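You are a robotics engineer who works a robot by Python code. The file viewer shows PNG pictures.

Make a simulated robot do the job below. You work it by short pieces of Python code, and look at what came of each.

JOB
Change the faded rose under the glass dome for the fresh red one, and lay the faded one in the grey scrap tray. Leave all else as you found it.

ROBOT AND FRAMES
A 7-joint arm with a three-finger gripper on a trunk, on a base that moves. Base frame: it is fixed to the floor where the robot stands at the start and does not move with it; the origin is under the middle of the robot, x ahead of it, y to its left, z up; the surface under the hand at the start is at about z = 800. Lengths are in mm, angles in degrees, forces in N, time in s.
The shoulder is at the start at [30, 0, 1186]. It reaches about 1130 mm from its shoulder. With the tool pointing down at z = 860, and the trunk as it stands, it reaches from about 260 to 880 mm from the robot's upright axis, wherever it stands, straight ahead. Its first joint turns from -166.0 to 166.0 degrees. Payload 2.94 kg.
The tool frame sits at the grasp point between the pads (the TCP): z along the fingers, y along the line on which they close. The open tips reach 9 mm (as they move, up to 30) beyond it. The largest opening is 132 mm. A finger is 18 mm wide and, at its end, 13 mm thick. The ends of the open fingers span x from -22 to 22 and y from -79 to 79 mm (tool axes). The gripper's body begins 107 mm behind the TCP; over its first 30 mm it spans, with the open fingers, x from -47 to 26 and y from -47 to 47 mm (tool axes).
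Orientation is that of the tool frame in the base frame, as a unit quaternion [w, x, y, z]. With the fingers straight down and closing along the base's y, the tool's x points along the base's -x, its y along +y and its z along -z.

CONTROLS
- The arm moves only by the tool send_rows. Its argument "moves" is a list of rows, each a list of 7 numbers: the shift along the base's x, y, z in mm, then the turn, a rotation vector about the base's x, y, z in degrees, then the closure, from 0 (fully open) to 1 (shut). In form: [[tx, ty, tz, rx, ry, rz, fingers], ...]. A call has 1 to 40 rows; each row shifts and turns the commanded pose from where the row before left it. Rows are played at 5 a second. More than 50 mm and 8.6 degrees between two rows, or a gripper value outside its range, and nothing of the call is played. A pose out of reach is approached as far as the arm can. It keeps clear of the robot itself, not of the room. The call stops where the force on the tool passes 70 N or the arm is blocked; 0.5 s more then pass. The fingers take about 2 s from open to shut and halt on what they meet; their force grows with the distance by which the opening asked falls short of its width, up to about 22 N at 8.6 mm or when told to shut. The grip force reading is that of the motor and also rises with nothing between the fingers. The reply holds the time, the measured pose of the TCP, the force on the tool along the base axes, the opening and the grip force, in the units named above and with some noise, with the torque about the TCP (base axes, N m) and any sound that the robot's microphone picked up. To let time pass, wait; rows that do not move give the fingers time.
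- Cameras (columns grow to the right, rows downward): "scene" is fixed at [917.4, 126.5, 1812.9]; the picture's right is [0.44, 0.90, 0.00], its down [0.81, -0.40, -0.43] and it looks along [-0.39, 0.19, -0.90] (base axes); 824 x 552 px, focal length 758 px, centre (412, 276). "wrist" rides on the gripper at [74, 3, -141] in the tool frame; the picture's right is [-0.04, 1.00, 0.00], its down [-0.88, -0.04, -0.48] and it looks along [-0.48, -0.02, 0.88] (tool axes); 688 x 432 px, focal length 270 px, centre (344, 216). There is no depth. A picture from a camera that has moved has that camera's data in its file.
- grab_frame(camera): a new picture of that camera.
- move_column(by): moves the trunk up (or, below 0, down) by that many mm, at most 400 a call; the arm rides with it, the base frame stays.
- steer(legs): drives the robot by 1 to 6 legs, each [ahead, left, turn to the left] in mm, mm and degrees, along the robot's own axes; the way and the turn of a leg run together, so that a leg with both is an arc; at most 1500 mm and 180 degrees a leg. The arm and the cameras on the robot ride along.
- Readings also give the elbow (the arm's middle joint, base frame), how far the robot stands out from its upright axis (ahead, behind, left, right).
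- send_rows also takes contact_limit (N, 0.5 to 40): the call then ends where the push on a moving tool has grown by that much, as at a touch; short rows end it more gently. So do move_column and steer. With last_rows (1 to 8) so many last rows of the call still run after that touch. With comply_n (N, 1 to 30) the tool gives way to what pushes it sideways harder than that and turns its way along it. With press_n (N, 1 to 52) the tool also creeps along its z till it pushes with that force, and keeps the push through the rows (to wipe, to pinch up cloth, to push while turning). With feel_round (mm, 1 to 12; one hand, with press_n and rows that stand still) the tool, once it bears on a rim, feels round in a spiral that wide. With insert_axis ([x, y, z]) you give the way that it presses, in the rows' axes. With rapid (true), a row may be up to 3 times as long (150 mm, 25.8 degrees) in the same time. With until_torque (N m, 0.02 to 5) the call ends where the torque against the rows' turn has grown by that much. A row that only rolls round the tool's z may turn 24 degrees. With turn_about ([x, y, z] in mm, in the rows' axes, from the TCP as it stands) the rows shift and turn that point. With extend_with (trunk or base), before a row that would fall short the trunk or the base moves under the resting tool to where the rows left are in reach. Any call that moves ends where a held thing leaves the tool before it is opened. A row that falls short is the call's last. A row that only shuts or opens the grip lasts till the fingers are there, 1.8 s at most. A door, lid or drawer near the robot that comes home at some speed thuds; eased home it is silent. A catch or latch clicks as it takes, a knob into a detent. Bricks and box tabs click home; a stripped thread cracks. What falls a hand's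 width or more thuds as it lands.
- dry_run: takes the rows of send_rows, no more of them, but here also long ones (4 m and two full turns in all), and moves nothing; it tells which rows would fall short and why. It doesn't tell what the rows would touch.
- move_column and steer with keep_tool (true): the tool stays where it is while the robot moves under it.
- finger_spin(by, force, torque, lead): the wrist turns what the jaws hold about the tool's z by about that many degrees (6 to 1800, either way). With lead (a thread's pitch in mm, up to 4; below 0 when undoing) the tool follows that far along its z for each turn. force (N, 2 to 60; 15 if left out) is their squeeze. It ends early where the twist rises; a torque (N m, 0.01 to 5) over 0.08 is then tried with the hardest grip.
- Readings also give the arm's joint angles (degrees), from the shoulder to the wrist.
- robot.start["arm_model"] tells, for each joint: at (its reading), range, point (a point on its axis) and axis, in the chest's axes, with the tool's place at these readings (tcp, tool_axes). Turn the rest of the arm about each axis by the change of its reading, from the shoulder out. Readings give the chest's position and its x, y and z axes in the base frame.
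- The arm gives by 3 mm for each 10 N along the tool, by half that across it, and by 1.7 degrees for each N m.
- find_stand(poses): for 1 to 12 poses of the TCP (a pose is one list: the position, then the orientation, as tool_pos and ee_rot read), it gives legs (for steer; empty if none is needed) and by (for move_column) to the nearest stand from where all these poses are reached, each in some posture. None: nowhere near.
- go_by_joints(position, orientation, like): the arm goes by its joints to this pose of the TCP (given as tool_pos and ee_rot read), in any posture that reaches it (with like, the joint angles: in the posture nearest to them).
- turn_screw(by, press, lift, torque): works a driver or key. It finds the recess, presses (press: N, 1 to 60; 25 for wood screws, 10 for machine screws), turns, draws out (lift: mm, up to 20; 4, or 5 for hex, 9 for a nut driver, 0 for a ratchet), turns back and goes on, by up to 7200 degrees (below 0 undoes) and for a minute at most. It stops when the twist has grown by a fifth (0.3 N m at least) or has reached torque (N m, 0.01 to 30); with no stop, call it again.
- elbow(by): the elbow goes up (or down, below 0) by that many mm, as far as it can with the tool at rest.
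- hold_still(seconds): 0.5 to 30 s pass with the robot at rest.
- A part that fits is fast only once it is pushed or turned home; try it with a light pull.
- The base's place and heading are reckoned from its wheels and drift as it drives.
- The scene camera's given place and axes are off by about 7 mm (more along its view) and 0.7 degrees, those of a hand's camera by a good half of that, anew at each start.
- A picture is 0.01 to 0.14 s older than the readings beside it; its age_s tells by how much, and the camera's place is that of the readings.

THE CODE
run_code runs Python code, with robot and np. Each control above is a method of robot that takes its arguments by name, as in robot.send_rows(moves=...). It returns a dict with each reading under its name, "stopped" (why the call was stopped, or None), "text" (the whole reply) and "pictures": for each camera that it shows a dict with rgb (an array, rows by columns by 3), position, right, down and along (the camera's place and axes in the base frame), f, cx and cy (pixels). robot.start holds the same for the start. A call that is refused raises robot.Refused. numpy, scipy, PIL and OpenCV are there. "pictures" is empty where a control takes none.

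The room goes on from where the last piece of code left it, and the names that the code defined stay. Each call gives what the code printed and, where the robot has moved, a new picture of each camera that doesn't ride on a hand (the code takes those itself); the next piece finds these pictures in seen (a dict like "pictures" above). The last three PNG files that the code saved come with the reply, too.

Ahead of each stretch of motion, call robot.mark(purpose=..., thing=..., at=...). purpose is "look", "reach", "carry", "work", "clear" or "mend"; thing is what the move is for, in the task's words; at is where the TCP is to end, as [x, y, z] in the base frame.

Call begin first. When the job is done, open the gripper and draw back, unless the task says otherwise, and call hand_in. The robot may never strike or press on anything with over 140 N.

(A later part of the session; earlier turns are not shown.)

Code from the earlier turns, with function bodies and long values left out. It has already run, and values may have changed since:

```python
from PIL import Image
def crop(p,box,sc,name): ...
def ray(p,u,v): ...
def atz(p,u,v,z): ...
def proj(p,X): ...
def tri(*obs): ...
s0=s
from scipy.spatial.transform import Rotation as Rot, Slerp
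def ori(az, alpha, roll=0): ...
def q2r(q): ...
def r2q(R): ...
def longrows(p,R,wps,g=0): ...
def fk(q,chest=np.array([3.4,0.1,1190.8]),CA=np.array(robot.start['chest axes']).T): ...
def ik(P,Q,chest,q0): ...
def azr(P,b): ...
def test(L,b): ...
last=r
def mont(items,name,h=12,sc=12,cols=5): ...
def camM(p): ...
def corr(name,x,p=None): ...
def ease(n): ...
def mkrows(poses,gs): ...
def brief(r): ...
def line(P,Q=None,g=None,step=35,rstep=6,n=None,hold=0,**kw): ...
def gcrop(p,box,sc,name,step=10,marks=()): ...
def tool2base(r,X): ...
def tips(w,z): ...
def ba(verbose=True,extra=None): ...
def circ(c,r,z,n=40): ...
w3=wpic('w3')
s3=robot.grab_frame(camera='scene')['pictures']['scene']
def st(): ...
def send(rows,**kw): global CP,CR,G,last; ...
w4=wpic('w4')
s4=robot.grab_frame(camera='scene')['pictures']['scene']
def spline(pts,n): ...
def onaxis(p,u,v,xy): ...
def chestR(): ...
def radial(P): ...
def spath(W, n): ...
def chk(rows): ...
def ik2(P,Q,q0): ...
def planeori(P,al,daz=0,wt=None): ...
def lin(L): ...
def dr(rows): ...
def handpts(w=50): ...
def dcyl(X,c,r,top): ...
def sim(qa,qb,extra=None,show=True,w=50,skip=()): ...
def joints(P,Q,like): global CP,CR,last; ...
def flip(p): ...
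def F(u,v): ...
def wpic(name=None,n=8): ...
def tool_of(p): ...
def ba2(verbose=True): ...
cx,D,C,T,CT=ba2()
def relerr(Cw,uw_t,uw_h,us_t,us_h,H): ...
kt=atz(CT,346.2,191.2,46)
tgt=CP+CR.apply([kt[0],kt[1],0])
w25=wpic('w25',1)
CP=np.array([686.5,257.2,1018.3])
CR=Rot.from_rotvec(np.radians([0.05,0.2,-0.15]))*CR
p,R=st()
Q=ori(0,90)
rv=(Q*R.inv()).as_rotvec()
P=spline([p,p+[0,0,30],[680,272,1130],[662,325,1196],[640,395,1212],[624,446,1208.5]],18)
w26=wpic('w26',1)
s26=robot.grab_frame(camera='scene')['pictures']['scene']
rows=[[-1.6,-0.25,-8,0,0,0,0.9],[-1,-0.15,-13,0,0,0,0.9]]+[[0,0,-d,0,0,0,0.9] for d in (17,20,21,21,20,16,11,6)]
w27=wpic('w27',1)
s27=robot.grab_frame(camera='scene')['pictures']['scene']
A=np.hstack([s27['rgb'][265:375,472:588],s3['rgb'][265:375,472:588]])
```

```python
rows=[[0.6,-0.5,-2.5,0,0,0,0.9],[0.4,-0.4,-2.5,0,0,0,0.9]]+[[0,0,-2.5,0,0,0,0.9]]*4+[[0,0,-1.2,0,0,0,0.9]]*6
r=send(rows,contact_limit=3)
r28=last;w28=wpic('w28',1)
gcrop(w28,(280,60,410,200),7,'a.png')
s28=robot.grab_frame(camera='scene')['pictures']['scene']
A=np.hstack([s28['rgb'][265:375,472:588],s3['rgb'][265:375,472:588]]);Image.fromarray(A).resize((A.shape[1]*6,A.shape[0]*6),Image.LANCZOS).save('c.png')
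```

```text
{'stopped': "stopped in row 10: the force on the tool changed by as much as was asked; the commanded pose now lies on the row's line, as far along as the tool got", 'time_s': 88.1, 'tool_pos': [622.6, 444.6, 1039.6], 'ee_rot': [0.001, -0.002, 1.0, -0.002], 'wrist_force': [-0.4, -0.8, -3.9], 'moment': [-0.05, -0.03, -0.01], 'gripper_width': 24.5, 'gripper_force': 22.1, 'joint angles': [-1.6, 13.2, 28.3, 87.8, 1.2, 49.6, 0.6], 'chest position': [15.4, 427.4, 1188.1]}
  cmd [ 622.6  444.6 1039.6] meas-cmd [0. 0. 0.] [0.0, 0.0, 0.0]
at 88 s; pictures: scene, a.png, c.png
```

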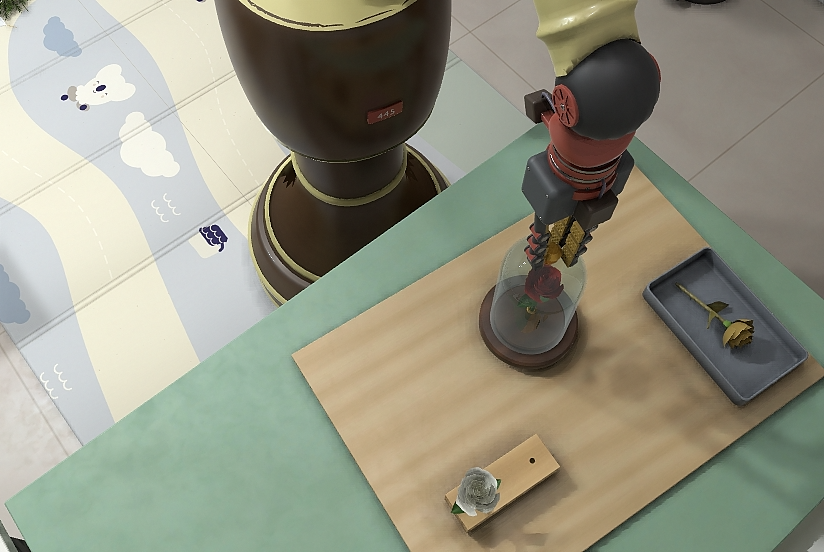

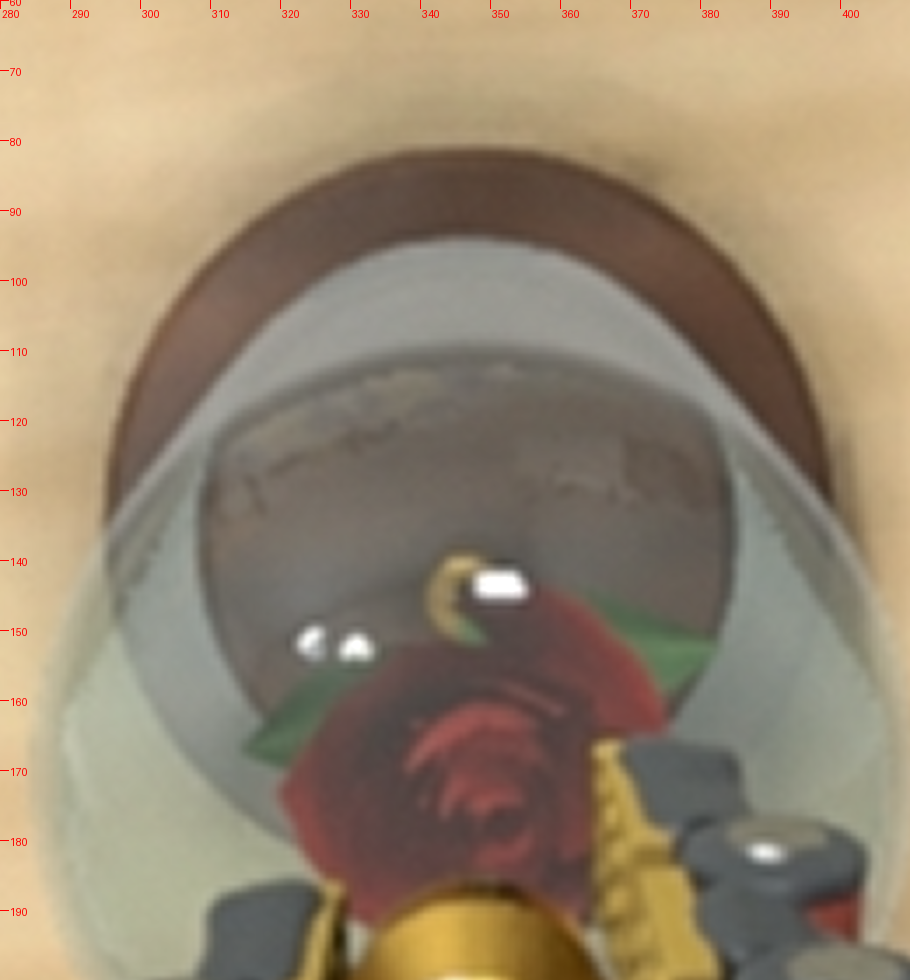

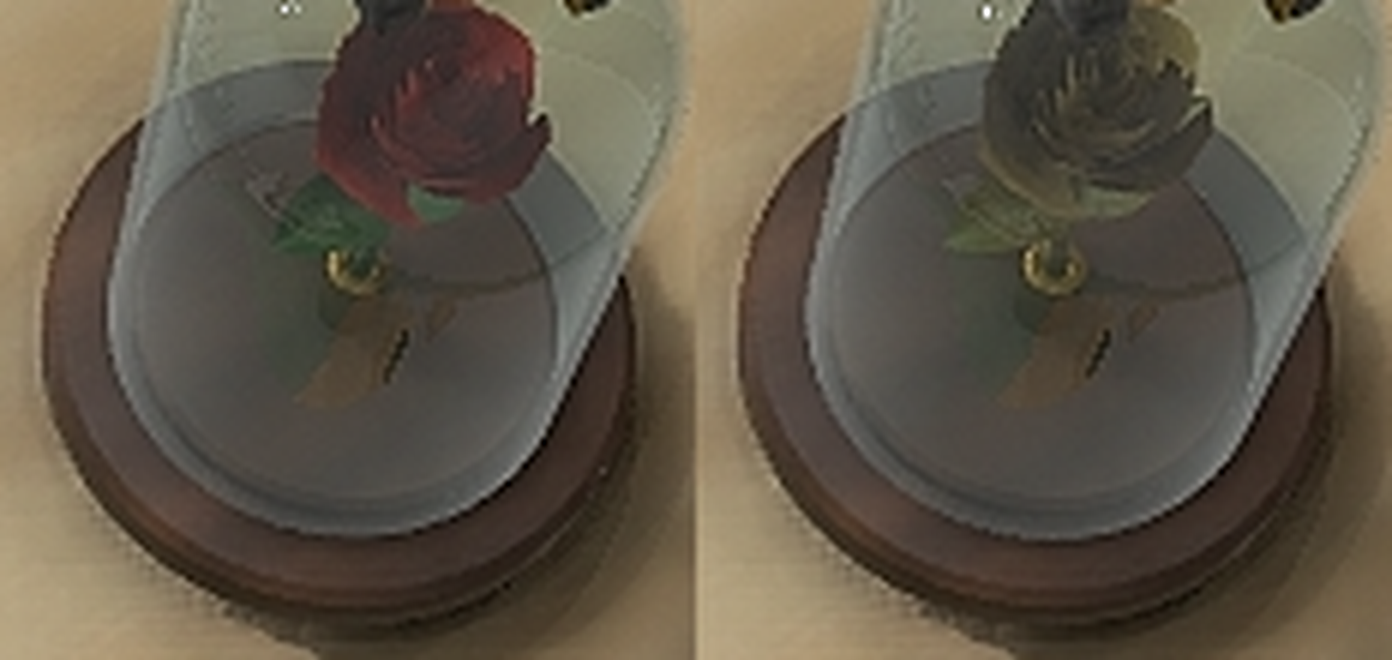

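```python
r=send([[0,0,-1.6,0,0,0,0.9],[0,0,0,0,0,0,0.9]])
END=CP+[-95,0,100]
robot.mark(purpose='clear',thing='glass dome',at=END.tolist())
rows=[[0,0,0,0,0,0,0.62],[0,0,8,0,0,0,0.55],[0,0,18,0,0,0,0.47],[-3,0,24,0,0,0,0.38],[-14,0,22,0,0,0,0.28],[-26,0,15,0,0,0,0.18],[-28,0,9,0,0,0,0.08],[-17,0,3,0,0,0,0],[-7,0,1,0,0,0,0]]
r=send(rows)
w29=wpic('w29',1);crop(w29,(0,0,688,432),2,'a.png')
s29=robot.grab_frame(camera='scene')['pictures']['scene']
A=np.hstack([s29['rgb'][220:375,472:598],s0['rgb'][220:375,472:598]]);Image.fromarray(A).resize((A.shape[1]*5,A.shape[0]*5),Image.LANCZOS).save('b.png')
A=np.vstack([s29['rgb'][235:552,430:824],s0['rgb'][235:552,430:824]]);Image.fromarray(A).resize((A.shape[1]*2,A.shape[0]*2),Image.LANCZOS).save('c.png')
```

```text
{'stopped': None, 'time_s': 88.5, 'tool_pos': [622.4, 444.2, 1039.7], 'ee_rot': [0.0, -0.002, 1.0, -0.002], 'wrist_force': [0.0, -0.4, 0.6], 'moment': [-0.06, 0.09, 0.02], 'gripper_width': 24.5, 'gripper_force': 21.9, 'joint angles': [-1.6, 13.4, 28.3, 87.6, 1.2, 49.8, 0.6], 'chest position': [15.1, 427.5, 1188.2]}
  cmd [ 622.6  444.6 1038. ] meas-cmd [-0.2 -0.4  1.7] [-0.0, 0.11, -0.0]
{'stopped': None, 'time_s': 91.4, 'tool_pos': [529.1, 445.0, 1137.2], 'ee_rot': [0.002, -0.002, 1.0, -0.003], 'wrist_force': [0.4, 0.5, 0.1], 'moment': [-0.03, -0.02, -0.02], 'gripper_width': 131.6, 'gripper_force': 0.0, 'joint angles': [-1.7, -3.4, 26.5, 99.8, 1.0, 56.2, 1.0], 'chest position': [12.1, 427.5, 1189.7]}
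  cmd [ 527.6  444.6 1138. ] meas-cmd [ 1.5  0.4 -0.8] [-0.11, -0.11, 0.0]
at 91 s; pictures: scene, a.png, b.png, c.png
```

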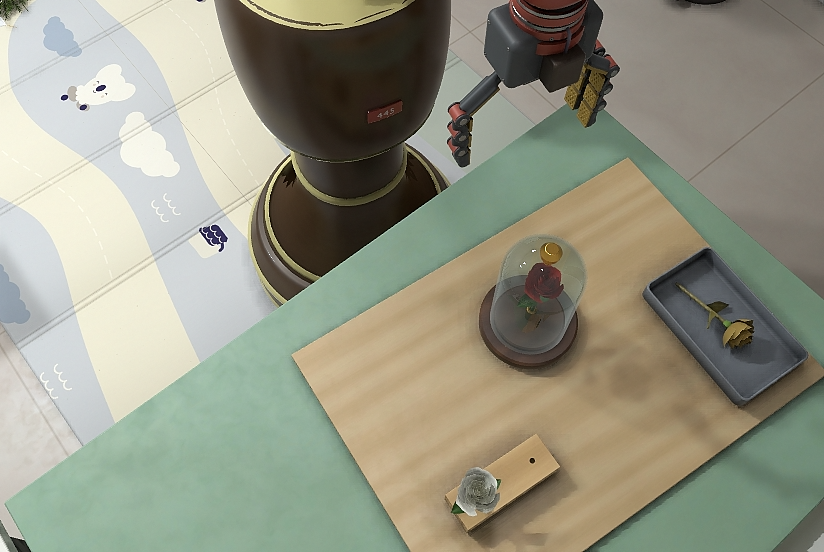

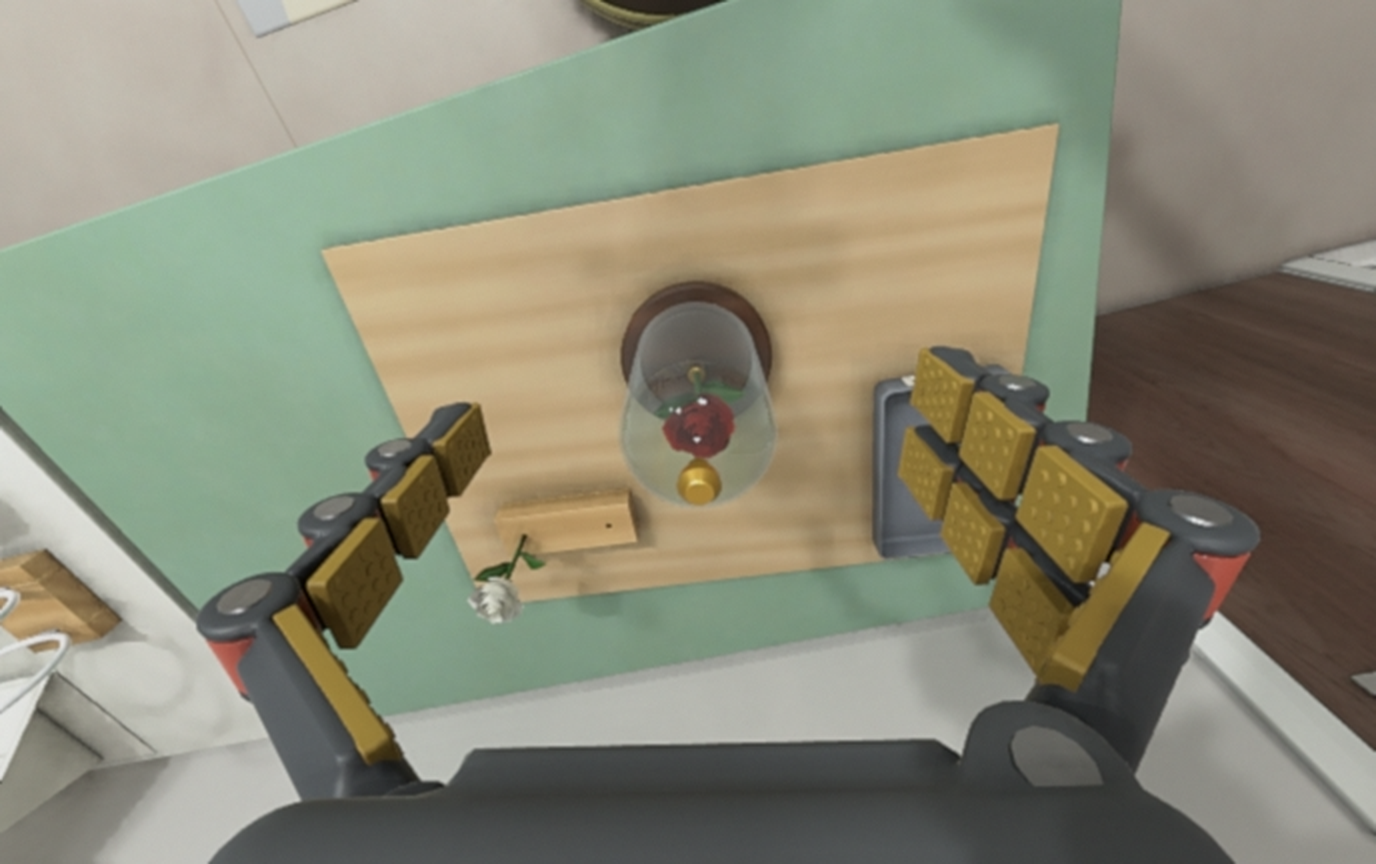

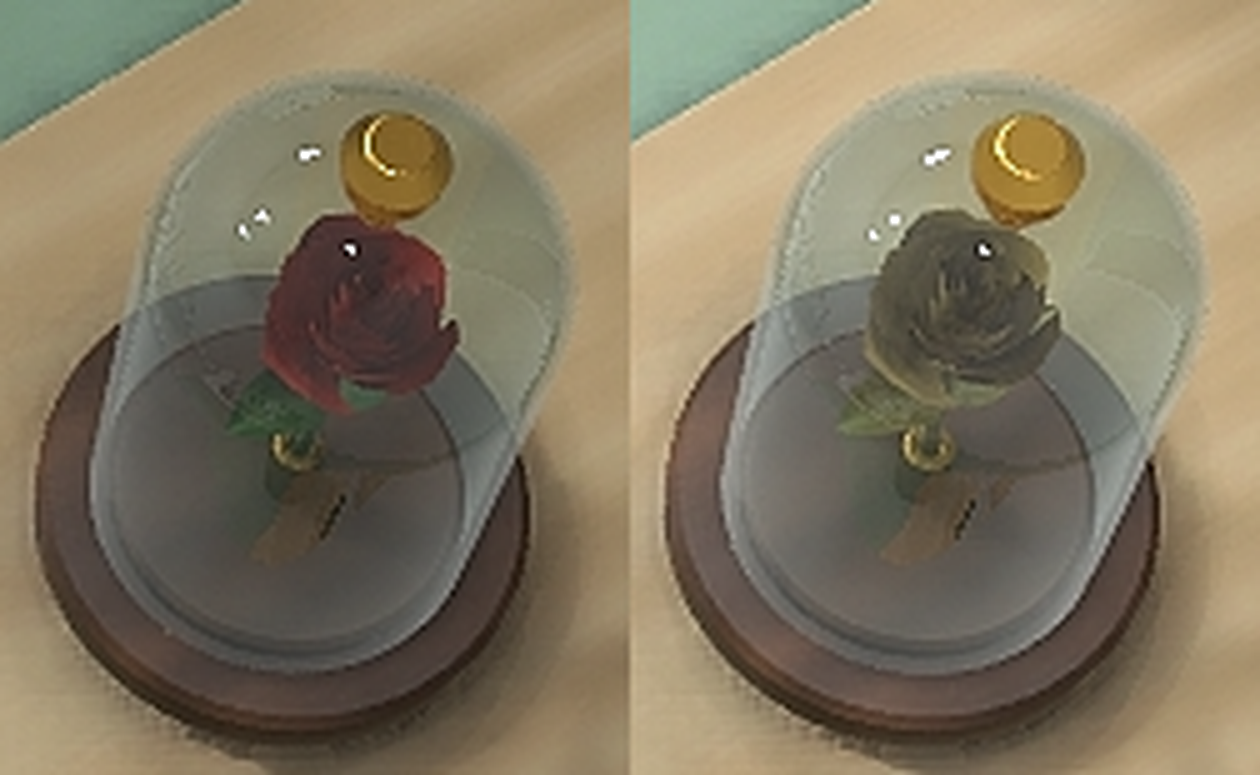

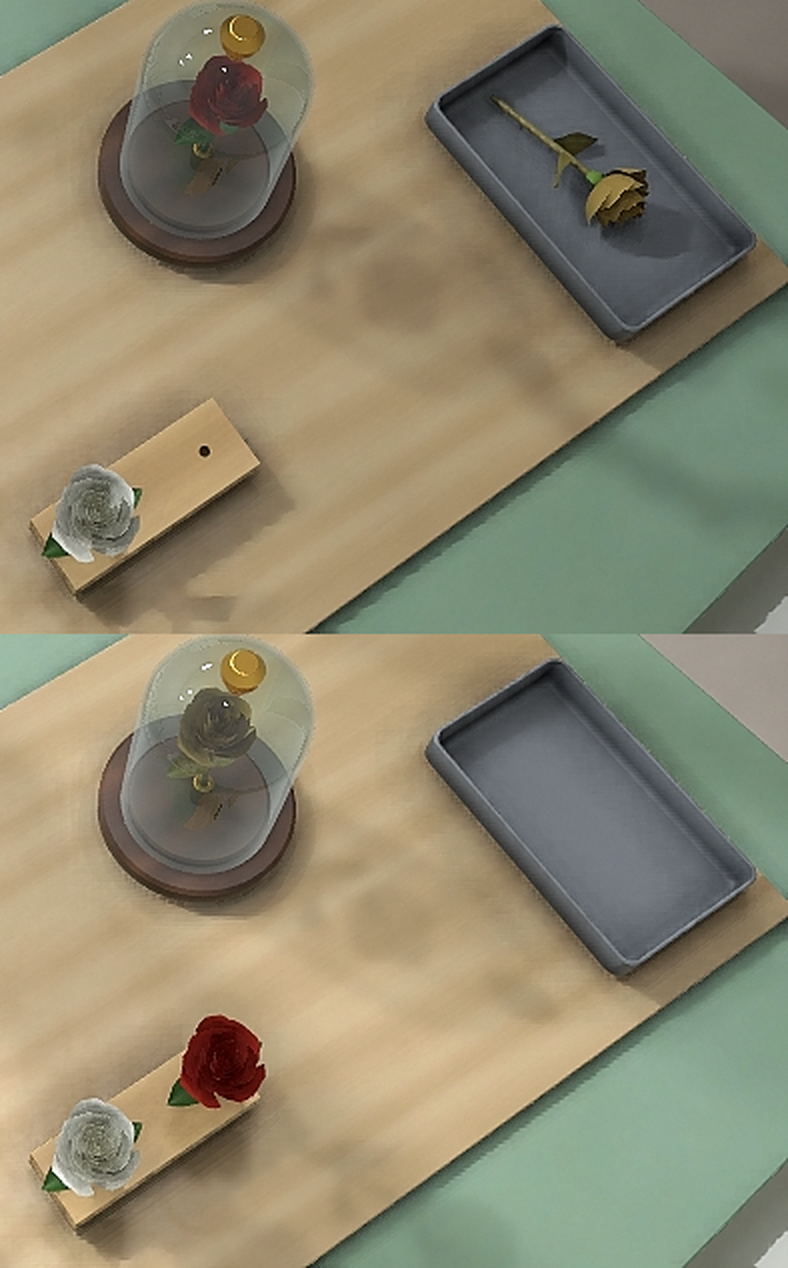

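Request:
hand_in()

```text
Handed in.
```

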